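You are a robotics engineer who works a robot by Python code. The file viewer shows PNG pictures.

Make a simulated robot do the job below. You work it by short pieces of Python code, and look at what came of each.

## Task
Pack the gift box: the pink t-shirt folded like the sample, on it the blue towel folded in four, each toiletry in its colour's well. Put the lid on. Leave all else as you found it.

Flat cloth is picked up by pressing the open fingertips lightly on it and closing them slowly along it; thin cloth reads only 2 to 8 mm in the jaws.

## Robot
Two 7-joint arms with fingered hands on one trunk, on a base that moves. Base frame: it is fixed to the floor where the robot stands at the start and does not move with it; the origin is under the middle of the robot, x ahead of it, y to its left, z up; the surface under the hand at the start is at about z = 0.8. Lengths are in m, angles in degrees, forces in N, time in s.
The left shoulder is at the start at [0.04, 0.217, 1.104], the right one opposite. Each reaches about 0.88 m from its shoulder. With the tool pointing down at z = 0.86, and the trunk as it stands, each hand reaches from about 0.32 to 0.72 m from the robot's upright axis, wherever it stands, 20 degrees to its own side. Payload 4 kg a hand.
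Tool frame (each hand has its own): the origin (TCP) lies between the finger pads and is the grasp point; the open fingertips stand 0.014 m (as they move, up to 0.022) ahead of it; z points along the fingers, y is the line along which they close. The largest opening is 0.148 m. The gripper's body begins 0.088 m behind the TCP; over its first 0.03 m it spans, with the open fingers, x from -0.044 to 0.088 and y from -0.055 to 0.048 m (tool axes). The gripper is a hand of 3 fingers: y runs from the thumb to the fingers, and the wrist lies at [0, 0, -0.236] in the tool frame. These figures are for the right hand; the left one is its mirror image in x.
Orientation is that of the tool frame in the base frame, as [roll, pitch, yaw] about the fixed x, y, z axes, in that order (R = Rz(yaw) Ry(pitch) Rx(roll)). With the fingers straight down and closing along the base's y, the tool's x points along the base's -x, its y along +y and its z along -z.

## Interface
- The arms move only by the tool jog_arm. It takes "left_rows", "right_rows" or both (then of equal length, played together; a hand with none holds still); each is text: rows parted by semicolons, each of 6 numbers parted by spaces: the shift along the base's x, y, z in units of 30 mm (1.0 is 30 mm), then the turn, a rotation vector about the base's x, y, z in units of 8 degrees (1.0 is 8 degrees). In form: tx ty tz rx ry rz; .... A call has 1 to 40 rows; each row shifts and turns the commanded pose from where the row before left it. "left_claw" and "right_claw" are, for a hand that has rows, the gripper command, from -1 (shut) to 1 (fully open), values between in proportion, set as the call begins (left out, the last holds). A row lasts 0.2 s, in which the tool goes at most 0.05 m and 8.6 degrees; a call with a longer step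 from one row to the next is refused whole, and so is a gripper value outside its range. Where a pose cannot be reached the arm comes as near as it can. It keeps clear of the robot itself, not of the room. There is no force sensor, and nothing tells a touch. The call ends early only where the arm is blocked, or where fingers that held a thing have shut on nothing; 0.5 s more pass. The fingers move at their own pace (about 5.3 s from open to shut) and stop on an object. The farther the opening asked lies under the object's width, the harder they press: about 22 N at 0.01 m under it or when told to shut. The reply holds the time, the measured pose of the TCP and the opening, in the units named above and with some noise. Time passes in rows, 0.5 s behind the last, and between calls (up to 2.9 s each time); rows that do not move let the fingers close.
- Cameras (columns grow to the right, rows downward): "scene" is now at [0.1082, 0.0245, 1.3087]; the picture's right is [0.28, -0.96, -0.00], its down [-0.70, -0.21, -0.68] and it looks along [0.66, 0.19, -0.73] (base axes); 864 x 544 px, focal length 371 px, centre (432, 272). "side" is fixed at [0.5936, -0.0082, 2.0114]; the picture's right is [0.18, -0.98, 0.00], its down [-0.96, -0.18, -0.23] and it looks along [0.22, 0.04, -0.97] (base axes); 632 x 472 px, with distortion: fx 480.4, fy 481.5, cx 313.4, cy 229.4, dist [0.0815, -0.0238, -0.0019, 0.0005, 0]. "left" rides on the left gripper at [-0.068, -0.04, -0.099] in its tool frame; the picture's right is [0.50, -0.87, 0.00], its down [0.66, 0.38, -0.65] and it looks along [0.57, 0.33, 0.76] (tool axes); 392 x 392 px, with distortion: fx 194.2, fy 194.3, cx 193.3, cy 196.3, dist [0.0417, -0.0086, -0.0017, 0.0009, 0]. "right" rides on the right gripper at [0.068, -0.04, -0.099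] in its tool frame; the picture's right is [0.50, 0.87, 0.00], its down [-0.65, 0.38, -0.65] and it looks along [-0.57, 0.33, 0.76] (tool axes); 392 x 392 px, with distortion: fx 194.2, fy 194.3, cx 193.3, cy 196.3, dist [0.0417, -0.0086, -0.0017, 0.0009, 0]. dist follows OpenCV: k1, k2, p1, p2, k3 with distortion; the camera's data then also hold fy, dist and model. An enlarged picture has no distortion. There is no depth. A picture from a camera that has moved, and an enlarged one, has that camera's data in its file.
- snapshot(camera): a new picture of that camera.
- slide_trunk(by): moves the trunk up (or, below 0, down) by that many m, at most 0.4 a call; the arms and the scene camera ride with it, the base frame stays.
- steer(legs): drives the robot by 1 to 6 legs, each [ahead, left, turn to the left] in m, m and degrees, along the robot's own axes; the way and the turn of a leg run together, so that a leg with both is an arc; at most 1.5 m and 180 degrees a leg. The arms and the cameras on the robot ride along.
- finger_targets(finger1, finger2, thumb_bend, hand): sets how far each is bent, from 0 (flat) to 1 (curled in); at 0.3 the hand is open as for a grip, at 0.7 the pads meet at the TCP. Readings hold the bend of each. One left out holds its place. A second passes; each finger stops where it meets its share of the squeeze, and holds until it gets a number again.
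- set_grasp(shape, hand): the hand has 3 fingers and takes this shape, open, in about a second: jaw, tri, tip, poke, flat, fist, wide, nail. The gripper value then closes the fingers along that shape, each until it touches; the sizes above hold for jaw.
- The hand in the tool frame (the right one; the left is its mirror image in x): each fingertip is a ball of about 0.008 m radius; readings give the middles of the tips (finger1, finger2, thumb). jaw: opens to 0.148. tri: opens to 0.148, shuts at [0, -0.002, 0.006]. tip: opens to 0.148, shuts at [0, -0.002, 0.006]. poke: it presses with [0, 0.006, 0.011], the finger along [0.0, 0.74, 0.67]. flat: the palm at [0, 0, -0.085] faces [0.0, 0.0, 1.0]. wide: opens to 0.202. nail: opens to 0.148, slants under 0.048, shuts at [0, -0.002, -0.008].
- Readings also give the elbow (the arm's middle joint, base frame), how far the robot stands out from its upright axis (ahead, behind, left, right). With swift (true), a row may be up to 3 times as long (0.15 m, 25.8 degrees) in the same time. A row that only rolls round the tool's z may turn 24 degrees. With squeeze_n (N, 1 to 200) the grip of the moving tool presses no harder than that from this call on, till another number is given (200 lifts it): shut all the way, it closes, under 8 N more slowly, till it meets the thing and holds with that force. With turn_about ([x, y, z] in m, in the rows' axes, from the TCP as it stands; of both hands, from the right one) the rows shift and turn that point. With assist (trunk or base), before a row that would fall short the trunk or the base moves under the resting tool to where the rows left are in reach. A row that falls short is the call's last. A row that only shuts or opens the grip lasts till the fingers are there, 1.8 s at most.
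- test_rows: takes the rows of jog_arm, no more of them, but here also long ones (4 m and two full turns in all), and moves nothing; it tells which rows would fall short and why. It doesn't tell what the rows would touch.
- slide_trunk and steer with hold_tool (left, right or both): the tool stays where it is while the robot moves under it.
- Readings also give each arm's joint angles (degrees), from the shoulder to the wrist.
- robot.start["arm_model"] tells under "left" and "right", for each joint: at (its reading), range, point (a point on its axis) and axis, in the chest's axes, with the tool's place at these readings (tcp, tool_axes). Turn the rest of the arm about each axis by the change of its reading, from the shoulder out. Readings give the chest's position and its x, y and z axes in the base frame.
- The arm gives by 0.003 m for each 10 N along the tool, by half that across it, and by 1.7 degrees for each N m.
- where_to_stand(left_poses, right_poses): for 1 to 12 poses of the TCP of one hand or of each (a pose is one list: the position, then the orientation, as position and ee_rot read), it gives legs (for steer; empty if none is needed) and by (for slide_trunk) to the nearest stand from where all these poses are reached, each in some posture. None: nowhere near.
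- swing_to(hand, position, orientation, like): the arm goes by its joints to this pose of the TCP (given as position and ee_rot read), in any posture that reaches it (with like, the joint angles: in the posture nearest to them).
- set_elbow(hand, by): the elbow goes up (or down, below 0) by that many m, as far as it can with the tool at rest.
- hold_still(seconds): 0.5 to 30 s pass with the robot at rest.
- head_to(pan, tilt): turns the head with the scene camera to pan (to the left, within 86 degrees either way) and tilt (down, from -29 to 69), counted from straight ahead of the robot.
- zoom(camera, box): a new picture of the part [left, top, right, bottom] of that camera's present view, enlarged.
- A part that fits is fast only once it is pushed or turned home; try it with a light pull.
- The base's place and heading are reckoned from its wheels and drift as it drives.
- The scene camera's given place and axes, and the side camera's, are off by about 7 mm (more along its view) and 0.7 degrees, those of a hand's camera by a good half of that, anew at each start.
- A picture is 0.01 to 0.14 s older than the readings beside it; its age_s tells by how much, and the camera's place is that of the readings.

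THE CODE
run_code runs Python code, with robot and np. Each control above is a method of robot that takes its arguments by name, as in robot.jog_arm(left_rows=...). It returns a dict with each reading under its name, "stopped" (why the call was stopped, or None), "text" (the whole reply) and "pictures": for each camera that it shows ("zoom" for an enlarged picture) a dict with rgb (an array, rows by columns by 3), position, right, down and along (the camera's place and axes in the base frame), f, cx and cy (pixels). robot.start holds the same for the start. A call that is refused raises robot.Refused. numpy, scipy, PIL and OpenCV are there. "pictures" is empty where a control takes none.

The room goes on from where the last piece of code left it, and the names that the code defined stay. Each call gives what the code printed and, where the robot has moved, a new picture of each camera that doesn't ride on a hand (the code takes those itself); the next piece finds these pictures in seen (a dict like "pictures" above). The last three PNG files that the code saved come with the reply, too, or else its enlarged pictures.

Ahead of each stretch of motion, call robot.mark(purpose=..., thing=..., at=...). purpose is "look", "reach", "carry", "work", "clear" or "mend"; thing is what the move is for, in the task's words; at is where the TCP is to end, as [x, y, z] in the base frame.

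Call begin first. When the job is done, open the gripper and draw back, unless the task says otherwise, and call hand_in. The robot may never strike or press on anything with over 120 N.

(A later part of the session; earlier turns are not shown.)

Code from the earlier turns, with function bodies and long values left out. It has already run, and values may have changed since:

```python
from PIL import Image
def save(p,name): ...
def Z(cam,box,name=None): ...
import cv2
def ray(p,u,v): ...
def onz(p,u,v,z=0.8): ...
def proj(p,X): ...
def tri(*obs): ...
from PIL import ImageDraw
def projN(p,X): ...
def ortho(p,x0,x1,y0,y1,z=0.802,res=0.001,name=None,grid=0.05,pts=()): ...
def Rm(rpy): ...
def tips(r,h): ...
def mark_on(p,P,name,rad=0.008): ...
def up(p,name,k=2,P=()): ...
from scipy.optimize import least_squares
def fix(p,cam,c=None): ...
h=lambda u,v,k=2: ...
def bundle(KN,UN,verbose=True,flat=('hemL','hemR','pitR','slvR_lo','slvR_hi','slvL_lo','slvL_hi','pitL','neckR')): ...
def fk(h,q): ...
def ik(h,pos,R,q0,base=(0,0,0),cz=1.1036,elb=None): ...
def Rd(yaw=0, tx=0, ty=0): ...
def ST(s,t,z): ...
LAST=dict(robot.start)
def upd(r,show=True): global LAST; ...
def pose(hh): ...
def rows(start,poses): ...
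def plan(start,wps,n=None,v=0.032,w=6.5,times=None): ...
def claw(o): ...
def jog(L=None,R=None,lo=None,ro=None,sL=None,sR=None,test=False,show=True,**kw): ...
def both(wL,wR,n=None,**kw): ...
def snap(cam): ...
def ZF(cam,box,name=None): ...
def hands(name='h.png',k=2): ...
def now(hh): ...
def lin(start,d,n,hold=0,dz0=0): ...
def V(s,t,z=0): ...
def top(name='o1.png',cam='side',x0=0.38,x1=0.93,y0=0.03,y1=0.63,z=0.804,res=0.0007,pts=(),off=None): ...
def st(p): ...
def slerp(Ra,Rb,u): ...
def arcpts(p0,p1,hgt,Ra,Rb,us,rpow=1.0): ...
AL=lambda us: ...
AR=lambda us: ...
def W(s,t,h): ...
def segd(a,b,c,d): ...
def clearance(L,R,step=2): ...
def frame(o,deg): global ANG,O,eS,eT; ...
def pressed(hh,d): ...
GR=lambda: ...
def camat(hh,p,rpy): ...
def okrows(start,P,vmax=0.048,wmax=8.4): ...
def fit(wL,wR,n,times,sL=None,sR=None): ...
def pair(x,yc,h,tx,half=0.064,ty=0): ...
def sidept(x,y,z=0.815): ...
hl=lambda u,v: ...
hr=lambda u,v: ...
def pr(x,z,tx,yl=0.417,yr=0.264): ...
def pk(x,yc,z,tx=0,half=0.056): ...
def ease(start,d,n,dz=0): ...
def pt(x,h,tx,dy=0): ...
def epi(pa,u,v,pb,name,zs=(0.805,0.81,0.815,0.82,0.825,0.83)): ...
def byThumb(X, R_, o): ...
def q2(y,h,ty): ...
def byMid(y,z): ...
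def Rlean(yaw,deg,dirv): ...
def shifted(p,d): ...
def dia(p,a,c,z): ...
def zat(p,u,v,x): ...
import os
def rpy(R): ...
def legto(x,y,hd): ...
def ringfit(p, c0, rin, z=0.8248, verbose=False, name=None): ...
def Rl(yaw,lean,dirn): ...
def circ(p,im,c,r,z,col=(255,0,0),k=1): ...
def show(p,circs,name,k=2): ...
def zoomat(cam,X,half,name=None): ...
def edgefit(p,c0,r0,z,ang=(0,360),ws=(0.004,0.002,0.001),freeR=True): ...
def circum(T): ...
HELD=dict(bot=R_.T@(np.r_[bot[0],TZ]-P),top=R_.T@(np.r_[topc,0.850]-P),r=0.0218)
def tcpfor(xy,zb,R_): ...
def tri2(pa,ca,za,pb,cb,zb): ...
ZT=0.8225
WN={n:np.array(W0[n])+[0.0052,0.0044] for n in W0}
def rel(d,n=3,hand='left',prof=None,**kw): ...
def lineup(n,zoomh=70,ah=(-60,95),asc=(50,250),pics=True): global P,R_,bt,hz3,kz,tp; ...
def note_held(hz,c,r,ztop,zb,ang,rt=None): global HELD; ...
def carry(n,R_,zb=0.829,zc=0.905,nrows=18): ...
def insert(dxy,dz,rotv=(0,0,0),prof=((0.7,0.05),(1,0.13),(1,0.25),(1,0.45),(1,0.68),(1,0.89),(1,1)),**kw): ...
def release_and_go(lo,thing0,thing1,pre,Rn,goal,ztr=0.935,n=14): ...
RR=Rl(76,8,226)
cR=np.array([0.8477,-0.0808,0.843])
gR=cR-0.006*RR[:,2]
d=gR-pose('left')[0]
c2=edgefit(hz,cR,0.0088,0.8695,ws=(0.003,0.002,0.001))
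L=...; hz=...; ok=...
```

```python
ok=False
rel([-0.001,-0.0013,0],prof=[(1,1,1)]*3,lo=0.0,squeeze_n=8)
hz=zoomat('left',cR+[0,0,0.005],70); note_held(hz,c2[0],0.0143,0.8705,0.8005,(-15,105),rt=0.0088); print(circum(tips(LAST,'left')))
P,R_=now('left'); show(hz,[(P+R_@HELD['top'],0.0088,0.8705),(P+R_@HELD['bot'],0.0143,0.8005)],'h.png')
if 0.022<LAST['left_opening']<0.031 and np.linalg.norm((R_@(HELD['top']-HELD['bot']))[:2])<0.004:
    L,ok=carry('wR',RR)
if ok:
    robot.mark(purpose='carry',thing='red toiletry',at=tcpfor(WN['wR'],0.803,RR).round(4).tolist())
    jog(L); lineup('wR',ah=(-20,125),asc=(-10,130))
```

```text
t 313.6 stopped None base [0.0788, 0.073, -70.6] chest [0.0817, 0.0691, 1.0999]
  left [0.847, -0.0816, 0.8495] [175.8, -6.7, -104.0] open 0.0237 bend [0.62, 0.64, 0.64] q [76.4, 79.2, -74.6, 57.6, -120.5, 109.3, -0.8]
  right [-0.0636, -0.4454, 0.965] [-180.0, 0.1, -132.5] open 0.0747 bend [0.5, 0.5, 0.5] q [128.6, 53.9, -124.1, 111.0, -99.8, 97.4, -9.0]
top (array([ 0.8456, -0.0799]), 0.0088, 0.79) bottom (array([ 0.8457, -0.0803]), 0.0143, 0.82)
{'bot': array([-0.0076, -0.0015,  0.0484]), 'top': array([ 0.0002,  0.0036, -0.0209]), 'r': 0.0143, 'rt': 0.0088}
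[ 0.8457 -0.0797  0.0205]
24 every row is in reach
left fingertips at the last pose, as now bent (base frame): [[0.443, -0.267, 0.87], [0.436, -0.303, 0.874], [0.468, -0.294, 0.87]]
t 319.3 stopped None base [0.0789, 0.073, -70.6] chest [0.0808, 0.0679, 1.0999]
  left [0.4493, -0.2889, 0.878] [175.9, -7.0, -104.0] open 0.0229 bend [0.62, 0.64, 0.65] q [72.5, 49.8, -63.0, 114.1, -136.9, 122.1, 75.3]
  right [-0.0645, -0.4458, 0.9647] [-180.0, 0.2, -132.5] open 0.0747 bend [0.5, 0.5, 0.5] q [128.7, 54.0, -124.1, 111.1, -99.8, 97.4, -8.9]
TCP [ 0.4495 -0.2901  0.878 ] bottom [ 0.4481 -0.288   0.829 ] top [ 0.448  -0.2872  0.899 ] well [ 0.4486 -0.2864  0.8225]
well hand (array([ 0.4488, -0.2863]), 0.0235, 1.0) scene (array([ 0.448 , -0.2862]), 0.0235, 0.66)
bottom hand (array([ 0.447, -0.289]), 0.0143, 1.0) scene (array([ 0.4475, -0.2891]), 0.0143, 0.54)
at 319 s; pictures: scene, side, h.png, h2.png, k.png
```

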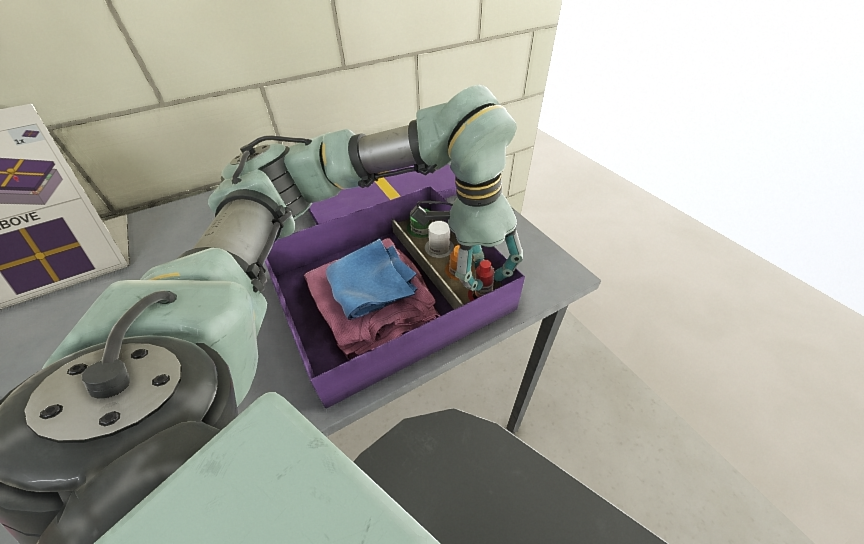

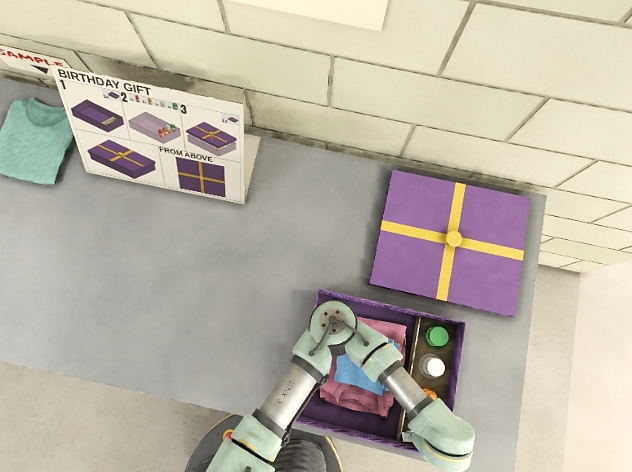

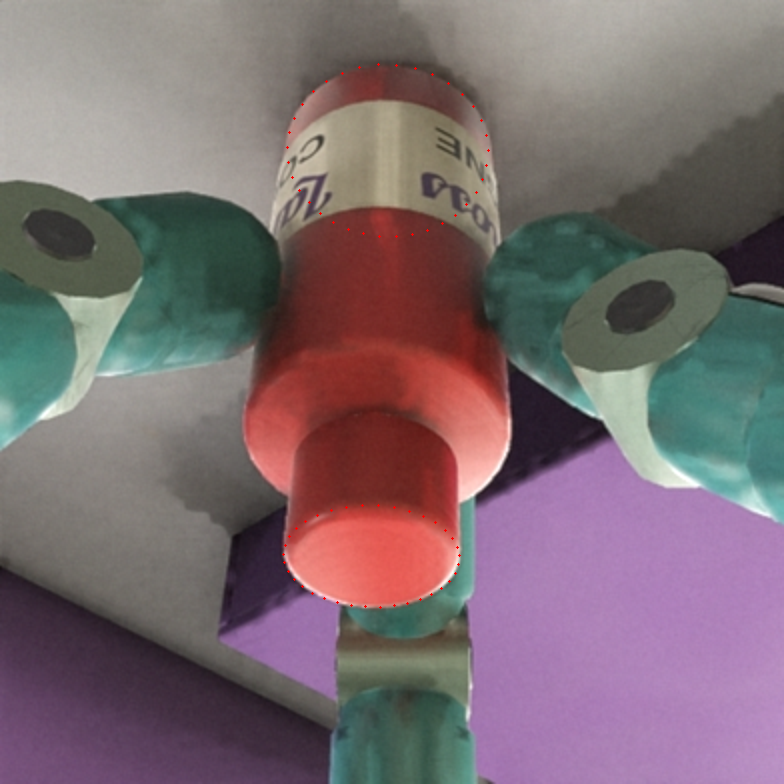

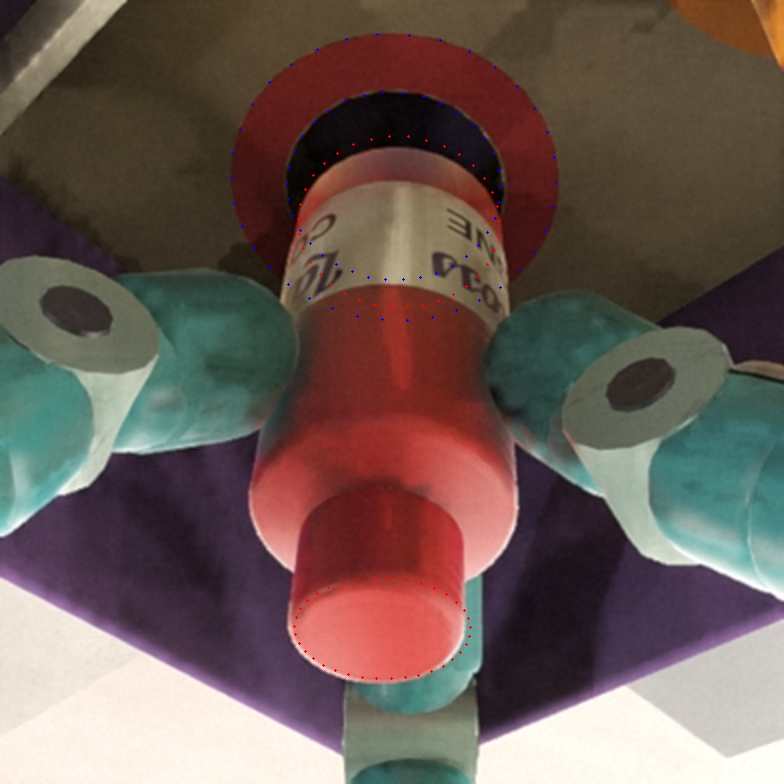

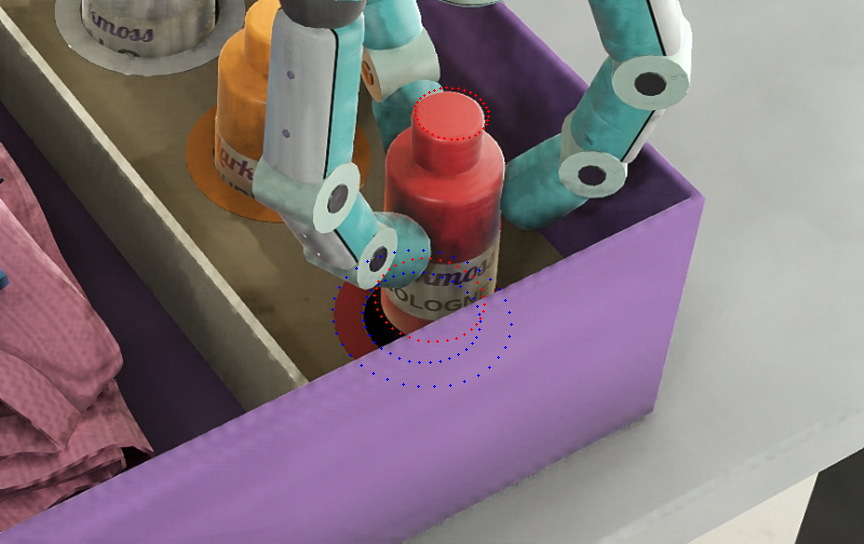

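```python
HELD['bot']=R_.T@(np.array([0.4473,-0.2888,0.8297])-P); HELD['top']=R_.T@(np.array([0.4477,-0.2868,0.8997])-P)
insert((0.0012,0.0022),-0.005,(1.4,0,0),prof=((0.7,0.5),(1,1)))
lineup('wR',ah=(-20,125),asc=(-10,130))
a=edgefit(hz3,bt,0.0143,bt[2],ang=(-20,105),ws=(0.0015,0.001),freeR=False)[0]; c=edgefit(hz3,WN['wR'],0.0235,ZT,ang=(-20,125),ws=(0.0015,0.001),freeR=False)[0]
e=c-a; print('off',e,'z',bt[2])
if np.linalg.norm(e)<0.0013:
    insert(e*0.7,0.8035-bt[2],prof=((1,0.06),(1,0.25),(1,0.55),(1,0.85),(1,1)))
    lineup('wR',ah=(-20,125),asc=(-10,130))
```

```text
t 320.1 stopped None base [0.0789, 0.073, -70.6] chest [0.0809, 0.0679, 1.0999]
  left [0.4516, -0.2872, 0.8729] [175.7, -5.8, -103.5] open 0.0229 bend [0.62, 0.64, 0.65] q [72.4, 49.7, -63.7, 113.4, -137.0, 122.5, 75.1]
  right [-0.0645, -0.4458, 0.9647] [-180.0, 0.2, -132.5] open 0.0747 bend [0.5, 0.5, 0.5] q [128.7, 54.0, -124.1, 111.1, -99.8, 97.4, -8.9]
TCP [ 0.4518 -0.2884  0.8729] bottom [ 0.4497 -0.2861  0.8247] top [ 0.4499 -0.2856  0.8947] well [ 0.4486 -0.2864  0.8225]
well hand (array([ 0.4488, -0.2862]), 0.0235, 1.0) scene (array([ 0.4482, -0.2862]), 0.0235, 0.55)
bottom hand (array([ 0.4496, -0.2861]), 0.0143, 1.0) scene (array([ 0.4509, -0.2862]), 0.0143, 0.5)
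off [-0.0008 -0.0001] z 0.824654877426879
t 321.7 stopped None base [0.0788, 0.073, -70.6] chest [0.0805, 0.0682, 1.1]
  left [0.4503, -0.2874, 0.8526] [175.7, -5.8, -103.4] open 0.0233 bend [0.62, 0.64, 0.65] q [69.6, 49.6, -63.9, 113.4, -138.1, 120.0, 76.0]
  right [-0.0649, -0.4457, 0.9647] [-180.0, 0.2, -132.5] open 0.0747 bend [0.5, 0.5, 0.5] q [128.7, 54.0, -124.1, 111.1, -99.8, 97.4, -8.9]
TCP [ 0.4505 -0.2885  0.8526] bottom [ 0.4484 -0.2863  0.8043] top [ 0.4486 -0.2857  0.8743] well [ 0.4486 -0.2864  0.8225]
well hand (array([ 0.4485, -0.2863]), 0.0235, 0.94) scene (array([ 0.4498, -0.2878]), 0.0235, 0.3)
bottom hand (array([ 0.4483, -0.2879]), 0.0143, 0.48) scene (array([ 0.4483, -0.2867]), 0.0143, 0.52)
at 322 s; pictures: scene, side, h2.png, k.png
```

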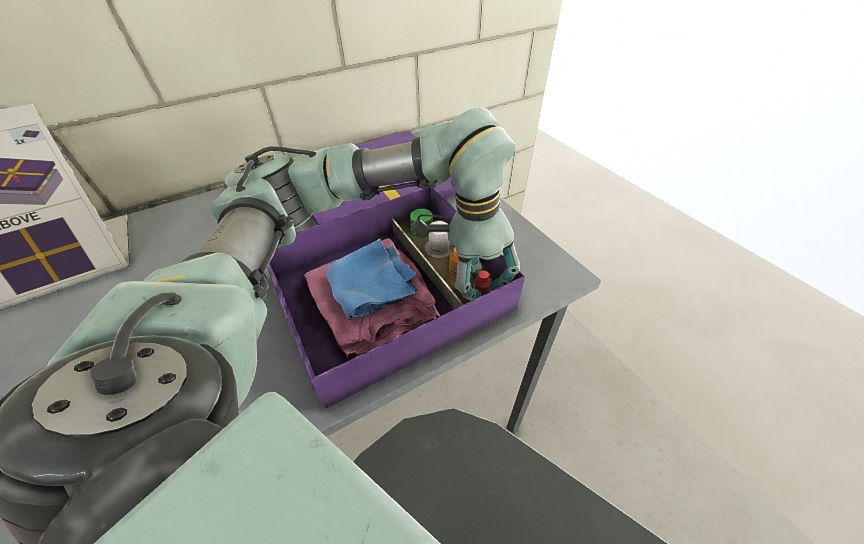

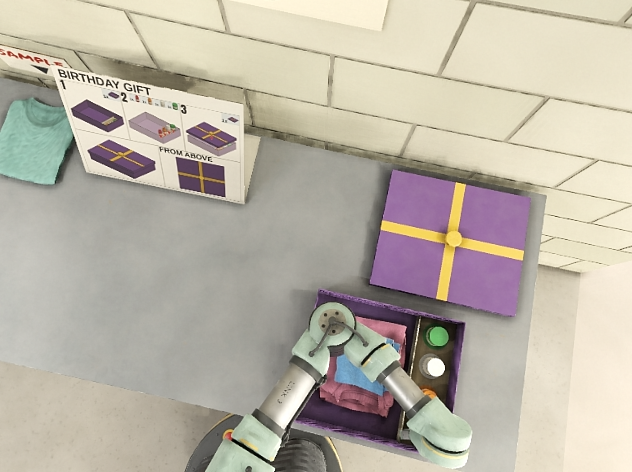

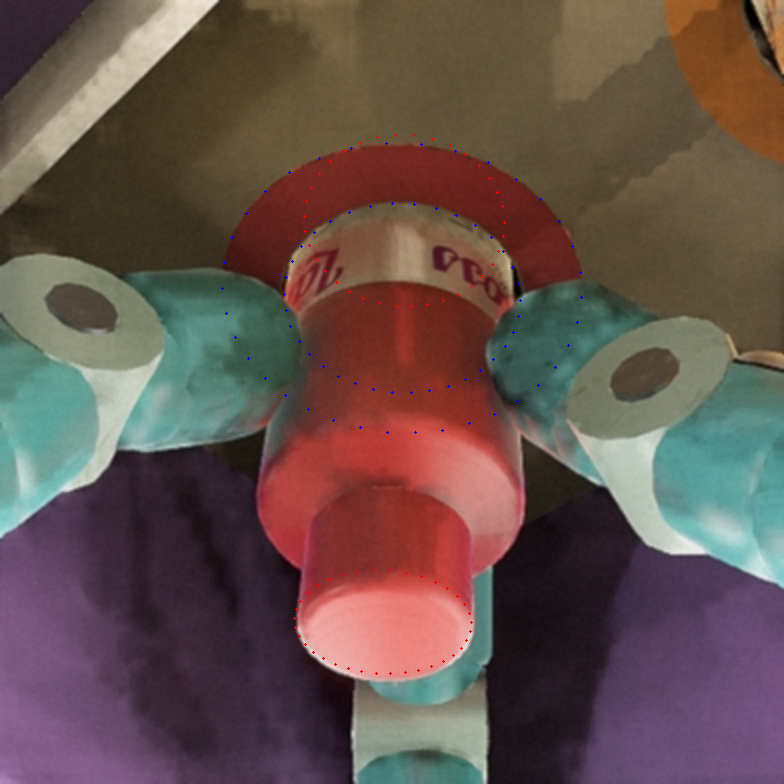

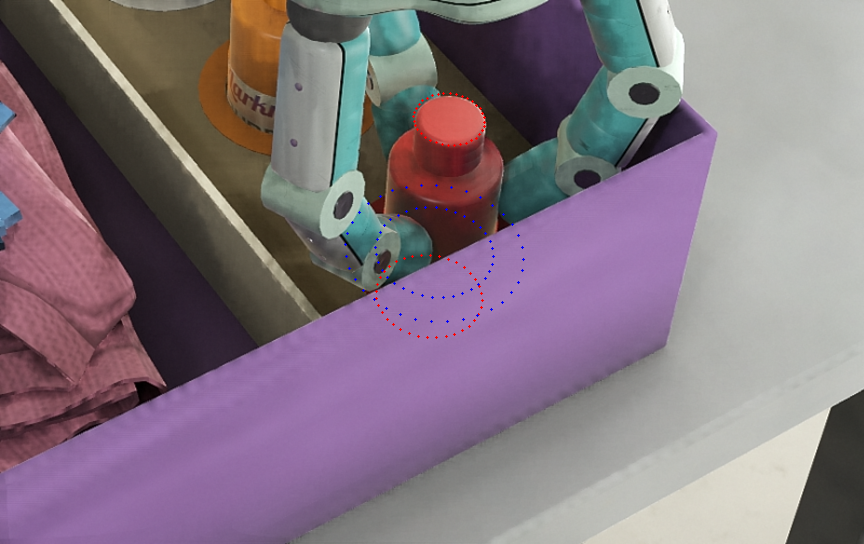

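```python
c=snap('scene'); print('wall foot',onz(c,540,232,0).round(2),onz(c,700,355,0).round(2),onz(c,860,478,0).round(2))
RK=Rd(70)
if release_and_go(0.035,'red toiletry','lid',np.array([0.895,-0.012,0.925]),RK,np.array([0.895,-0.012,0.925]),ztr=0.93,n=12):
    q=top('o1.png','side',0.37,0.74,-0.38,0.04,z=0.885,res=0.0004)
    k=ZF('scene',[255,175,535,410],'k.png')
```

```text
wall foot [ 1.12 -1.31  0.  ] [ 0.22 -1.3   0.  ] [-0.3  -1.29  0.  ]
opening 0.0348 None
18 every row is in reach
left fingertips at the last pose, as now bent (base frame): [[0.891, 0.013, 0.919], [0.877, -0.028, 0.919], [0.919, -0.021, 0.919]]
t 328.8 stopped None base [0.0789, 0.073, -70.6] chest [0.0819, 0.0692, 1.0999]
  left [0.8955, -0.012, 0.9257] [179.6, 0.1, -110.2] open 0.0348 bend [0.61, 0.61, 0.61] q [91.1, 79.9, -74.8, 48.7, -146.7, 128.5, -27.9]
  right [-0.0636, -0.4453, 0.9651] [-180.0, 0.1, -132.5] open 0.0747 bend [0.5, 0.5, 0.5] q [128.6, 53.9, -124.1, 110.9, -99.8, 97.4, -9.0]
at 329 s; pictures: scene, side, o1.png, k.png
```

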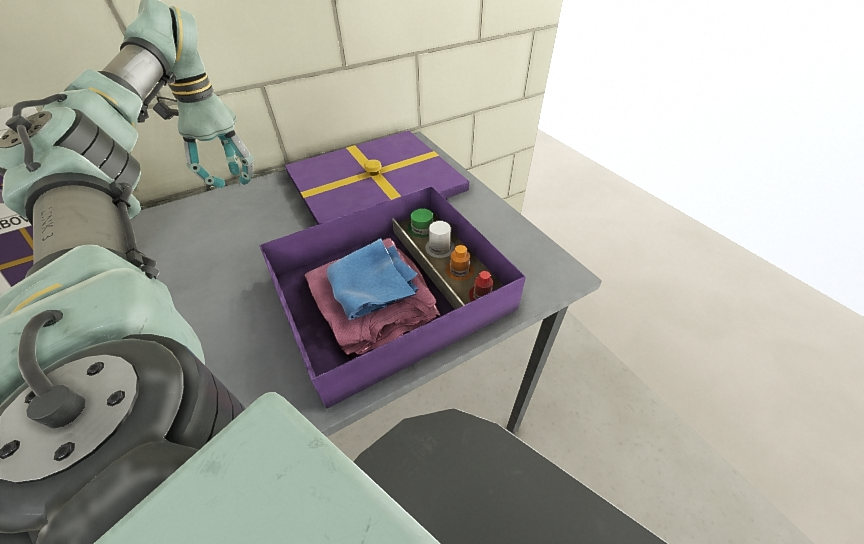

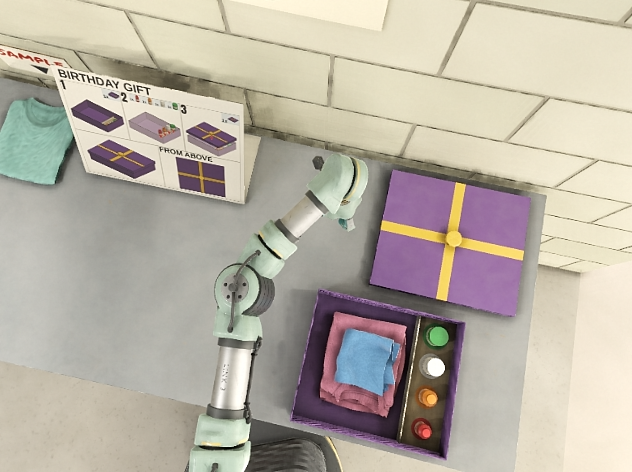

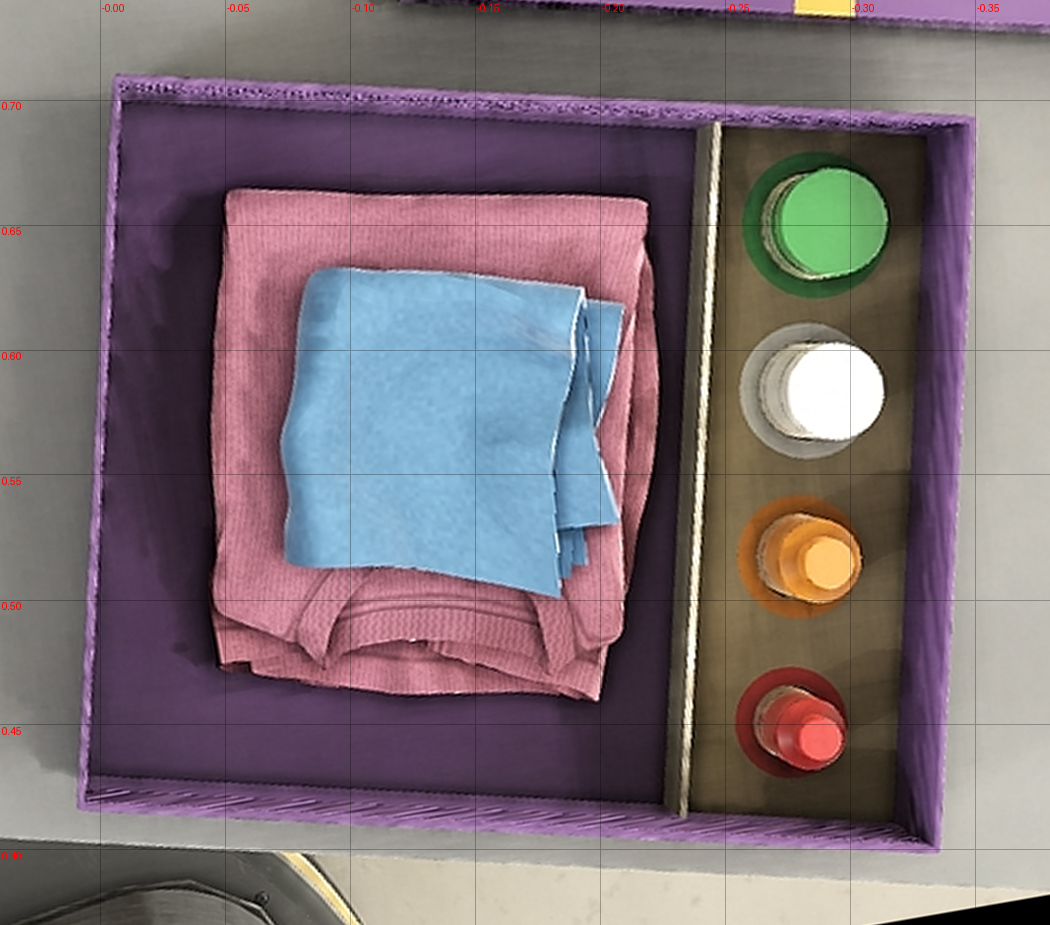

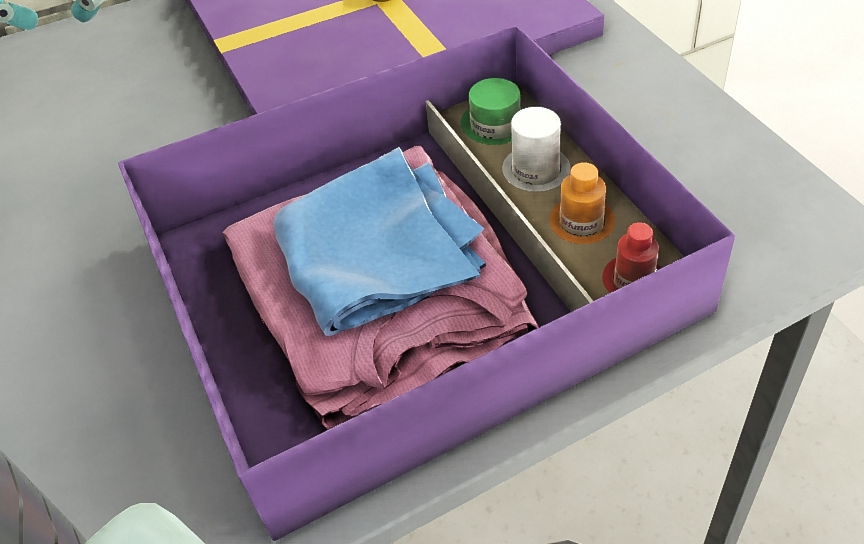

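```python
def rectfit(p,r0,z,edges='FLNR',ws=(0.005,0.002,0.001),fixsize=False,span=0.9):
    # r0=(cx,cy,deg,half x,half y); purple outline on the plane z
    im=np.ascontiguousarray(p['rgb']).astype(np.float32); r=np.array(r0,float)
    E=dict(F=(1,0),N=(-1,0),L=(0,1),R=(0,-1))
    for w_ in ws:
        t=np.radians(r[2]); A=np.array([[np.cos(t),-np.sin(t)],[np.sin(t),np.cos(t)]]); obs=[]
        for e in edges:
            n=np.array(E[e],float); tt=np.array([abs(n[1]),abs(n[0])]); s=np.linspace(-span,span,80)*(tt@r[3:]); ds=np.linspace(-w_,w_,41)
            Q=(n*r[3:])[None,None]+s[:,None,None]*tt+ds[None,:,None]*n; Q=Q@A.T+r[:2]
            u,v=projN(p,np.dstack([Q,np.full(Q.shape[:2],z)])); I=cv2.remap(im,u.astype(np.float32),v.astype(np.float32),cv2.INTER_LINEAR)
            I=cv2.GaussianBlur(I,(5,1),1.2)[...,1]; G=I[:,2:]-I[:,:-2]; j=np.abs(G).argmax(1)
            for i in range(len(s)):
                if abs(G[i,j[i]])>0.3*w_/0.001 and 0<j[i]<38: obs.append((*Q[i,j[i]+1],*n))
        O=np.array(obs)
        def f(a):
            t=np.radians(a[2]); A=np.array([[np.cos(t),-np.sin(t)],[np.sin(t),np.cos(t)]]); loc=(O[:,:2]-a[:2])@A
            h_=np.array(r0[3:]) if fixsize else a[3:]
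            return ((loc*O[:,2:]).sum(1)-np.abs(O[:,2:])@h_)*1000
        s=least_squares(f,r,loss='cauchy',f_scale=0.2,x_scale=[1,1,100,1,1]); r=s.x
    return r.round(4),round(float(np.mean(np.abs(s.fun)<0.5)),2),len(O)
def showrect(p,rects,name,k=1):
    I=Image.fromarray(np.ascontiguousarray(p['rgb']).astype(np.uint8)); I=I.resize((I.size[0]*k,I.size[1]*k),Image.BICUBIC); d=ImageDraw.Draw(I)
    for r,z,col in rects:
        t=np.radians(r[2]); A=np.array([[np.cos(t),-np.sin(t)],[np.sin(t),np.cos(t)]]); s=np.linspace(-1,1,21); o=np.ones(21)
        Q=(np.vstack([np.c_[s,o],np.c_[s,-o],np.c_[o,s],np.c_[-o,s]])*r[3:])@A.T+r[:2]
        u,v=projN(p,np.c_[Q,np.full(len(Q),z)][None])
        for a,b_ in zip(u[0],v[0]): d.ellipse([(a+.5)*k-1.5,(b_+.5)*k-1.5,(a+.5)*k+.5,(b_+.5)*k+.5],fill=col)
    I.save(name)
BOXs=rectfit(q,(0.5549,-0.1708,-2.83,0.1472,0.1725),0.885,ws=(0.0015,0.001)); print('box',BOXs)
ql=top('o1.png','side',0.70,1.10,-0.53,-0.10,z=0.8265,res=0.0004); os.remove('o1.png')
LIDs=rectfit(ql,(0.8938,-0.3119,-2.65,0.1518,0.1774),0.8265,edges='FR',ws=(0.0015,0.001),fixsize=True); print('lid',LIDs)
robot.mark(purpose='reach',thing='lid',at=[0.8987,-0.3085,0.839])
lg=legto(0.064,-0.226,-70.6); print(lg)
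r=upd(robot.steer(legs=[lg]))
```

```text
box (array([ 0.5546, -0.1705, -2.8134,  0.1476,  0.1726]), 0.8, 320)
lid (array([ 0.8941, -0.3129, -2.6639,  0.1518,  0.1774]), 0.72, 160)
[0.2771, -0.1134, 0.0]
t 331.8 stopped None base [0.0701, -0.2326, -70.6] chest [0.0704, -0.2364, 1.0999]
  left [0.8838, -0.321, 0.9251] [179.6, 0.0, -110.4] open 0.0348 bend [0.61, 0.61, 0.61] q [91.0, 79.8, -74.8, 48.7, -146.6, 128.3, -27.8]
  right [-0.0768, -0.7503, 0.9654] [180.0, 0.1, -132.7] open 0.0747 bend [0.5, 0.5, 0.5] q [128.7, 53.9, -124.1, 111.0, -99.8, 97.4, -9.0]
at 332 s; pictures: scene, side, 625_zoom.png
```

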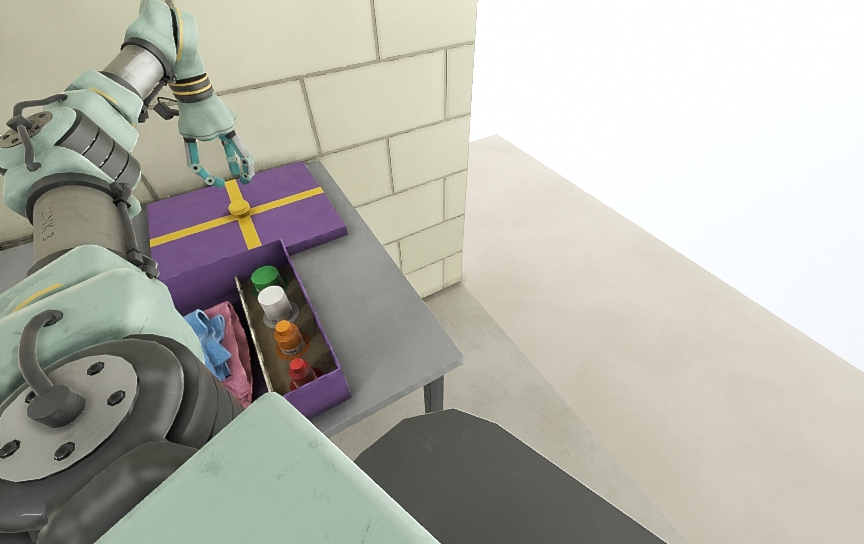

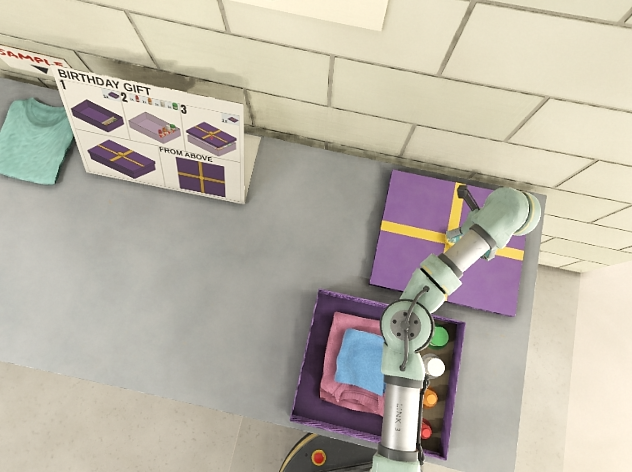

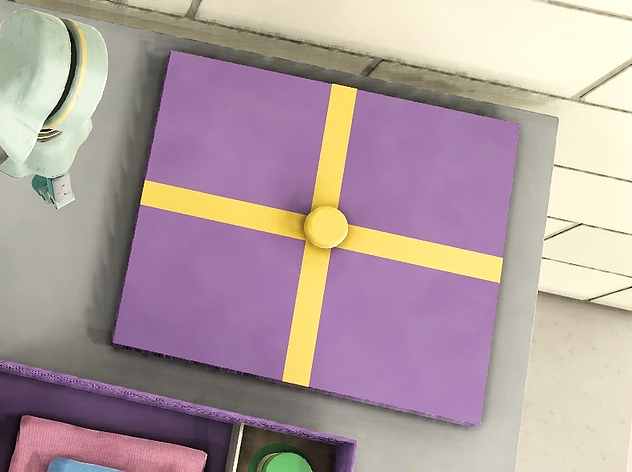

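```python
cK=np.array([0.8987,-0.3085,0.848])
hz=zoomat('left',cK-[0,0,0.01],60); k=zoomat('scene',cK-[0,0,0.01],42)
show(hz,[(cK,0.0208,0.848),(cK,0.0145,0.8242)],'h2.png'); show(k,[(cK,0.0208,0.848),(cK,0.0145,0.8242)],'k.png',1)
hp=snap('left'); up(hp,'h.png',2)
```

```text
at 332 s; pictures: h2.png, k.png, h.png
```

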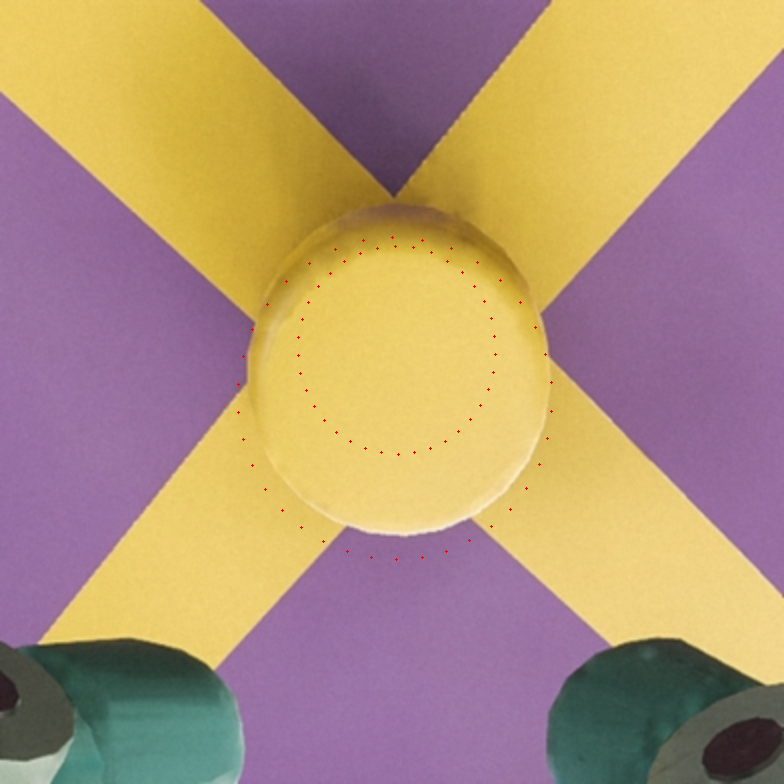

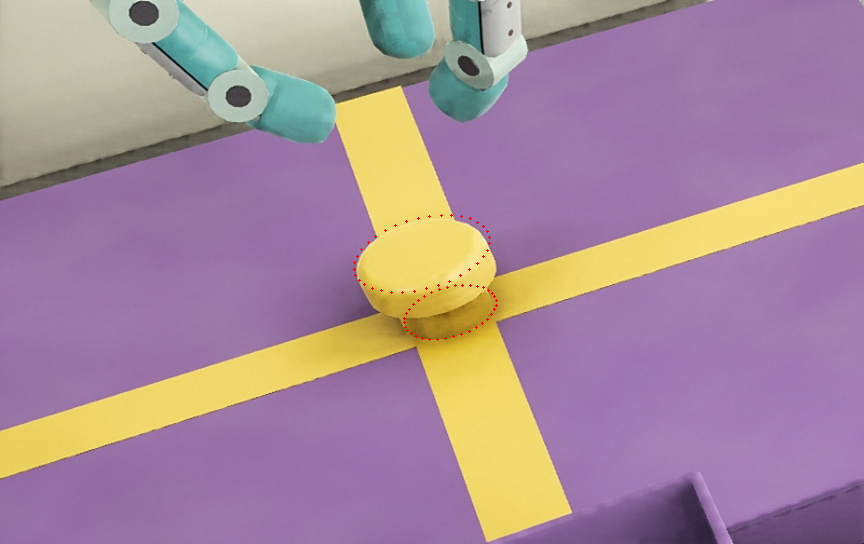

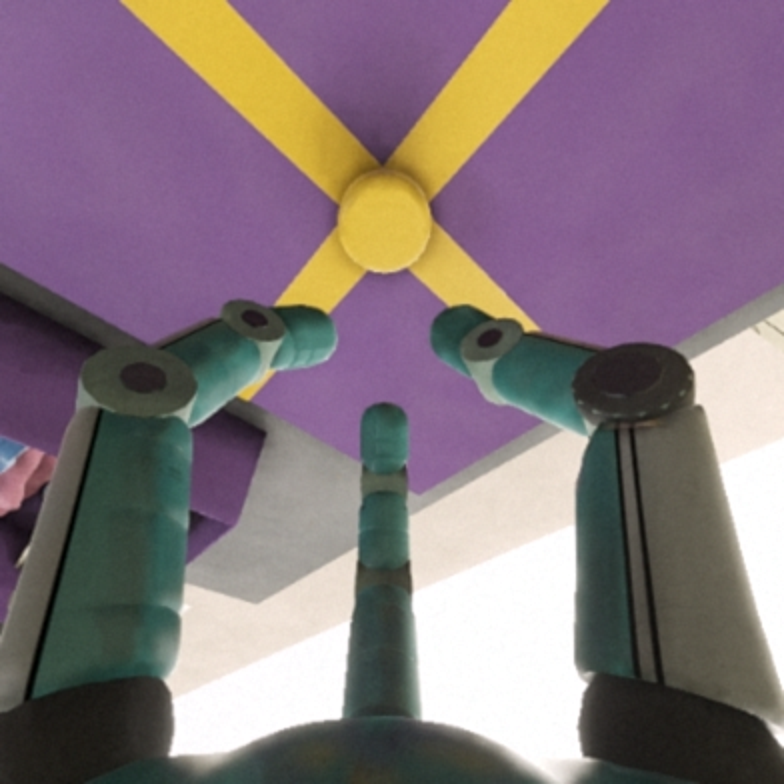

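```python
def X2(a,b_):
    l1=np.cross([*a[0],1],[*a[1],1]); l2=np.cross([*b_[0],1],[*b_[1],1]); x=np.cross(l1,l2); return x[:2]/x[2]
A=[((200,0),(784,600)),((0,92),(612,646))]; Bq=[((550,0),(40,642)),((784,50),(216,668))]
ch=np.mean([X2(a,b_) for a in A for b_ in Bq],0)/2-0.25
A=[((0,430),(864,162)),((0,477),(864,205))]; Bq=[((334,102),(487,541)),((401,86),(571,513))]
cs_=np.mean([X2(a,b_) for a in A for b_ in Bq],0)
tc=tri((hz,*ch),(k,*cs_)); print(tc)
ZL=tc[0][2]-0.0002
gK=np.r_[tc[0][:2],ZL+0.0158]; print(gK)
p0=pose('left')[0]
L,_=fit([(gK+[-0.002,-0.002,0.045],RK),(gK+[0,0,0.02],RK),(gK,RK)],None,8,[1,0.55,0.6])
t=robot.test_rows(left_rows=rows(pose('left'),L)); print(t['text'])
if 'every row' in t['text'] and 0.821<ZL<0.828:
    robot.mark(purpose='reach',thing='lid',at=gK.round(4).tolist())
    jog(L,lo=0.058)
    cK=np.r_[gK[:2],ZL+0.023]
    hz=zoomat('left',cK-[0,0,0.01],70); k=zoomat('scene',cK-[0,0,0.01],42)
    show(hz,[(cK,0.02,cK[2]),(cK,0.0145,ZL)],'h2.png'); show(k,[(cK,0.02,cK[2]),(cK,0.0145,ZL)],'k.png',1); print(tips(LAST,'left'),circum(tips(LAST,'left')))
```

```text
(array([ 0.9009, -0.3076,  0.8224]), [0.0004, 0.0004])
[ 0.9009 -0.3076  0.838 ]
every row is in reach
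left fingertips at the last pose, as now bent (base frame): [[0.896, -0.283, 0.832], [0.882, -0.323, 0.832], [0.924, -0.316, 0.832]]
t 333.9 stopped None base [0.0701, -0.2325, -70.6] chest [0.0696, -0.2367, 1.1]
  left [0.9003, -0.3074, 0.8398] [-180.0, -0.1, -109.9] open 0.0577 bend [0.55, 0.55, 0.55] q [73.3, 79.0, -70.8, 42.2, -128.8, 108.6, -21.2]
  right [-0.0773, -0.7508, 0.965] [180.0, 0.1, -132.7] open 0.0747 bend [0.5, 0.5, 0.5] q [128.6, 53.9, -124.1, 110.9, -99.8, 97.4, -9.0]
[[ 0.8943 -0.2715  0.8338]
 [ 0.8727 -0.3311  0.8335]
 [ 0.935  -0.3204  0.8336]] [ 0.9007 -0.3076  0.0366]
at 334 s; pictures: scene, side, h2.png, k.png
```

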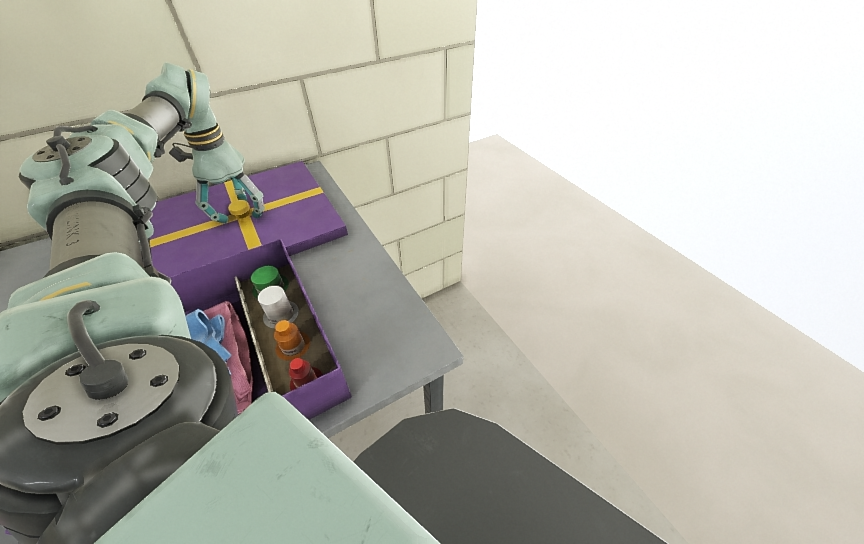

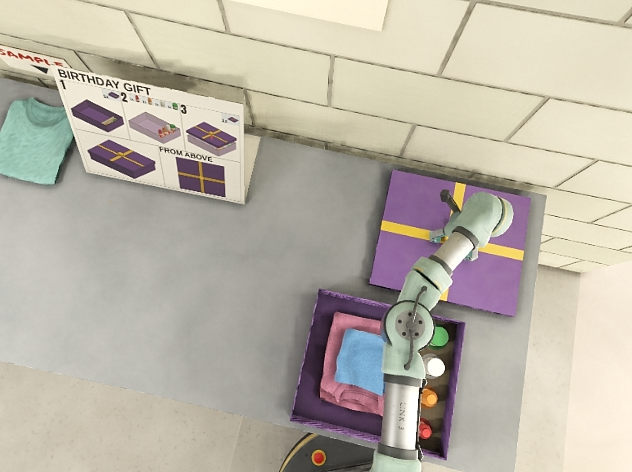

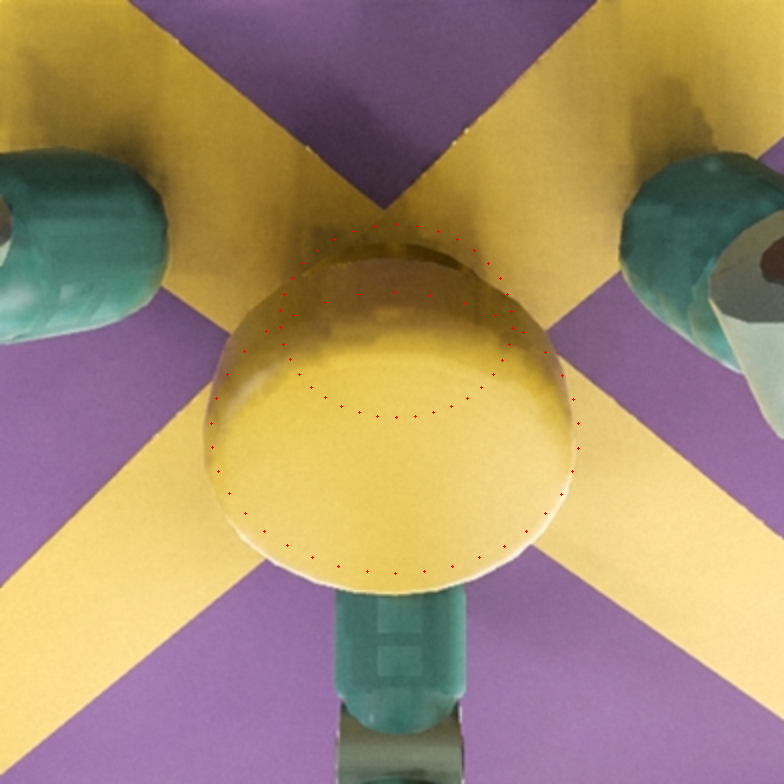

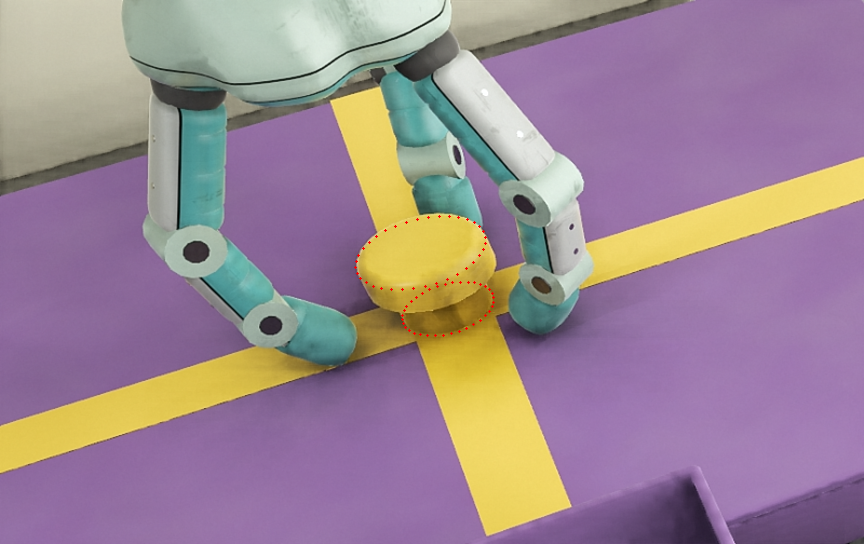

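```python
A=[((128,0),(784,540)),((162,288),(784,720))]; Bq=[((598,0),(0,588)),((620,270),(0,768))]
ch=np.mean([X2(a,b_) for a in A for b_ in Bq],0)/2-0.25
A=[((0,425),(864,157)),((0,472),(864,200))]; Bq=[((331,100),(486,536)),((400,85),(570,507))]
cs_=np.mean([X2(a,b_) for a in A for b_ in Bq],0)
tc=tri((hz,*ch),(k,*cs_)); print(tc, now('left')[0])
d=np.r_[tc[0][:2]-circum(tips(LAST,'left'))[:2]+[0.0005,0.0005],np.clip(tc[0][2]+0.0148-now('left')[0][2],-0.002,0)]; print(d)
if np.linalg.norm(d)<0.004:
    rel(d,prof=[(1,1,1)]*4,lo=0.0,squeeze_n=16)
    print(tips(LAST,'left'),circum(tips(LAST,'left')))
    hzK=zoomat('left',cK-[0,0,0.01],70); k=zoomat('scene',cK-[0,0,0.01],42); up(hzK,'h2.png',2); up(k,'k.png',1)
```

```text
(array([ 0.9   , -0.3075,  0.8229]), [0.0001, 0.0001]) [ 0.9004 -0.3084  0.8397]
[-0.0002  0.0006 -0.002 ]
t 335.4 stopped None base [0.0701, -0.2325, -70.6] chest [0.0691, -0.2367, 1.1]
  left [0.9008, -0.3077, 0.8397] [-179.8, -0.1, -109.9] open 0.0344 bend [0.6, 0.59, 0.62] q [73.1, 79.0, -70.7, 42.1, -128.6, 108.2, -21.0]
  right [-0.0777, -0.7509, 0.9648] [180.0, 0.1, -132.7] open 0.0747 bend [0.5, 0.5, 0.5] q [128.6, 53.9, -124.1, 110.9, -99.8, 97.4, -9.0]
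[[ 0.8954 -0.2802  0.8334]
 [ 0.8793 -0.3259  0.8335]
 [ 0.921  -0.3157  0.8331]] [ 0.8966 -0.3063  0.0261]
at 335 s; pictures: scene, side, h2.png, k.png
```

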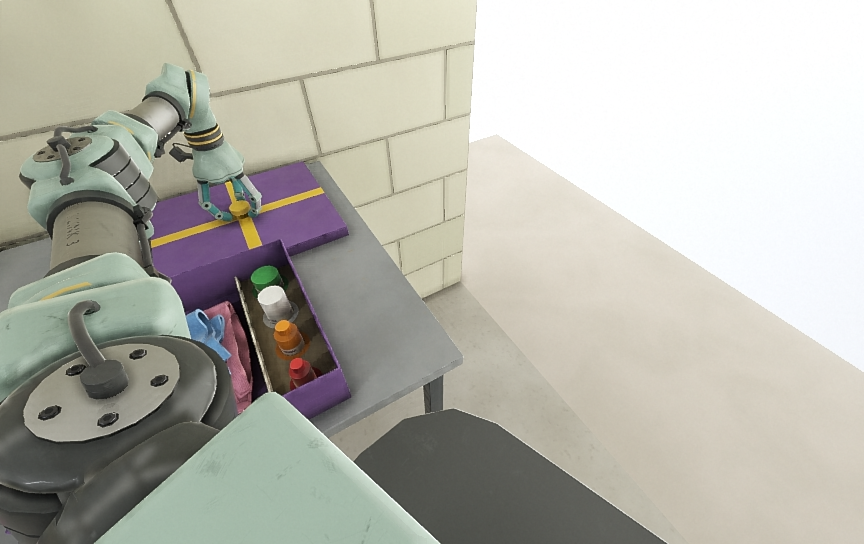

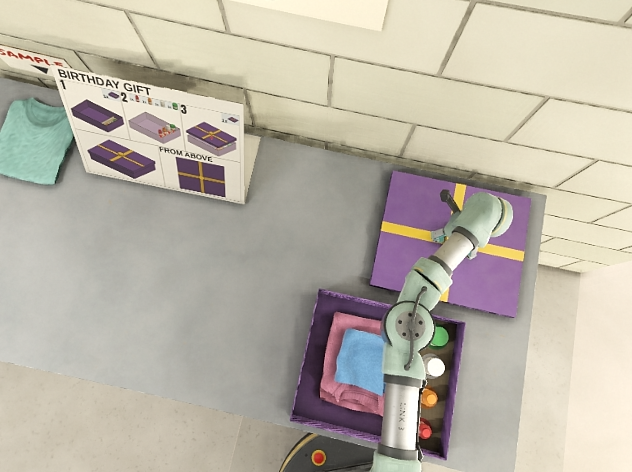

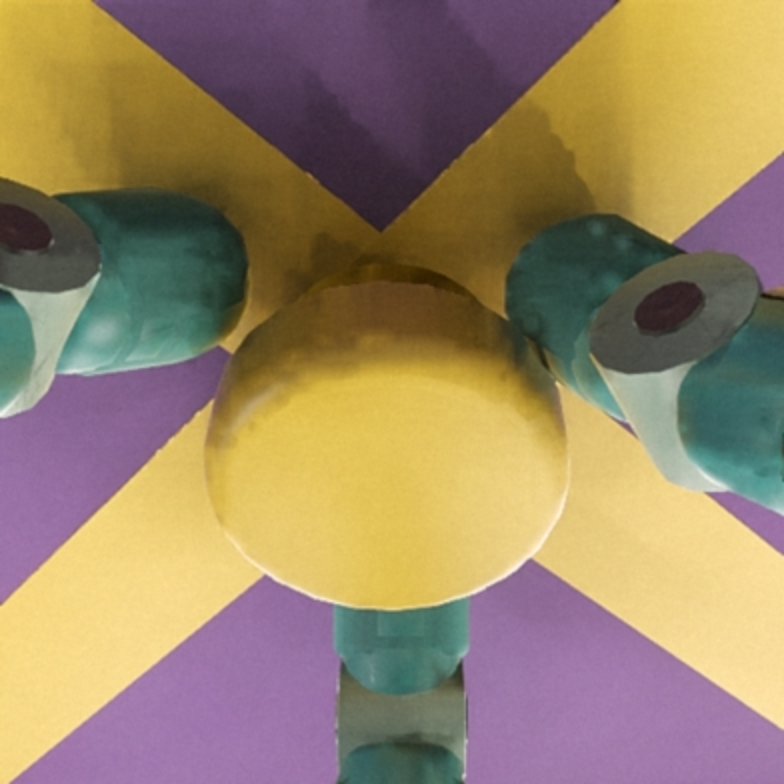

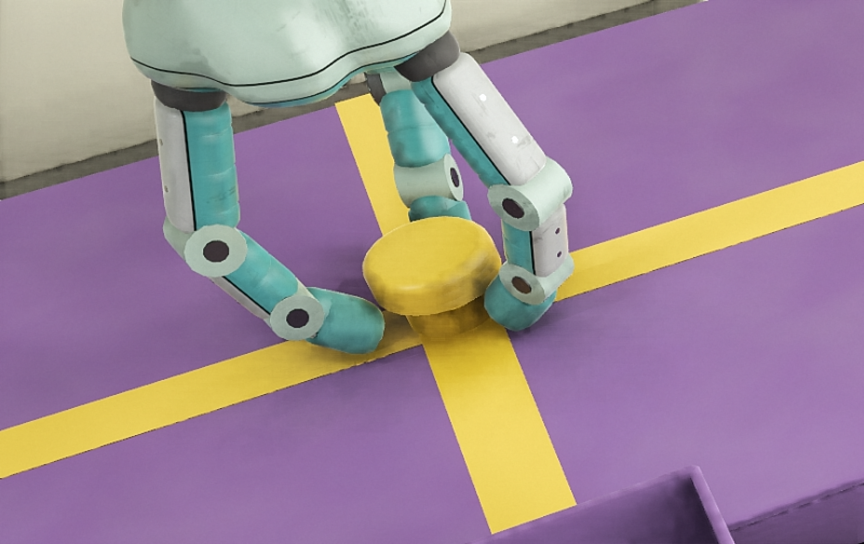

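```python
robot.mark(purpose='carry',thing='lid',at=[0.56,-0.166,0.90])
rel([0,0,0.03],prof=[(0,0,0.08),(0,0,0.13),(0,0,0.18),(0,0,0.35),(0,0,0.68),(0,0,1)])
print(tips(LAST,'left'),circum(tips(LAST,'left')))
hzK=zoomat('left',cK+[0,0,0.016],70); up(hzK,'h2.png',2)
k=ZF('scene',[140,140,360,290],'k.png')
ql=top('o1.png','side',0.70,1.10,-0.53,-0.10,z=0.8525,res=0.0005)
```

```text
t 337.1 stopped None base [0.0701, -0.2325, -70.6] chest [0.0707, -0.2368, 1.0999]
  left [0.9004, -0.3069, 0.8662] [-180.0, 0.0, -110.0] open 0.0337 bend [0.64, 0.61, 0.62] q [78.7, 79.6, -71.6, 43.2, -134.3, 114.2, -23.7]
  right [-0.0767, -0.7509, 0.9651] [180.0, 0.1, -132.7] open 0.0747 bend [0.5, 0.5, 0.5] q [128.7, 54.0, -124.2, 110.9, -99.8, 97.4, -9.1]
[[ 0.8968 -0.2877  0.8622]
 [ 0.8802 -0.3229  0.8617]
 [ 0.9199 -0.3142  0.8613]] [ 0.8982 -0.3098  0.0222]
at 337 s; pictures: scene, side, h2.png, k.png, o1.png
```

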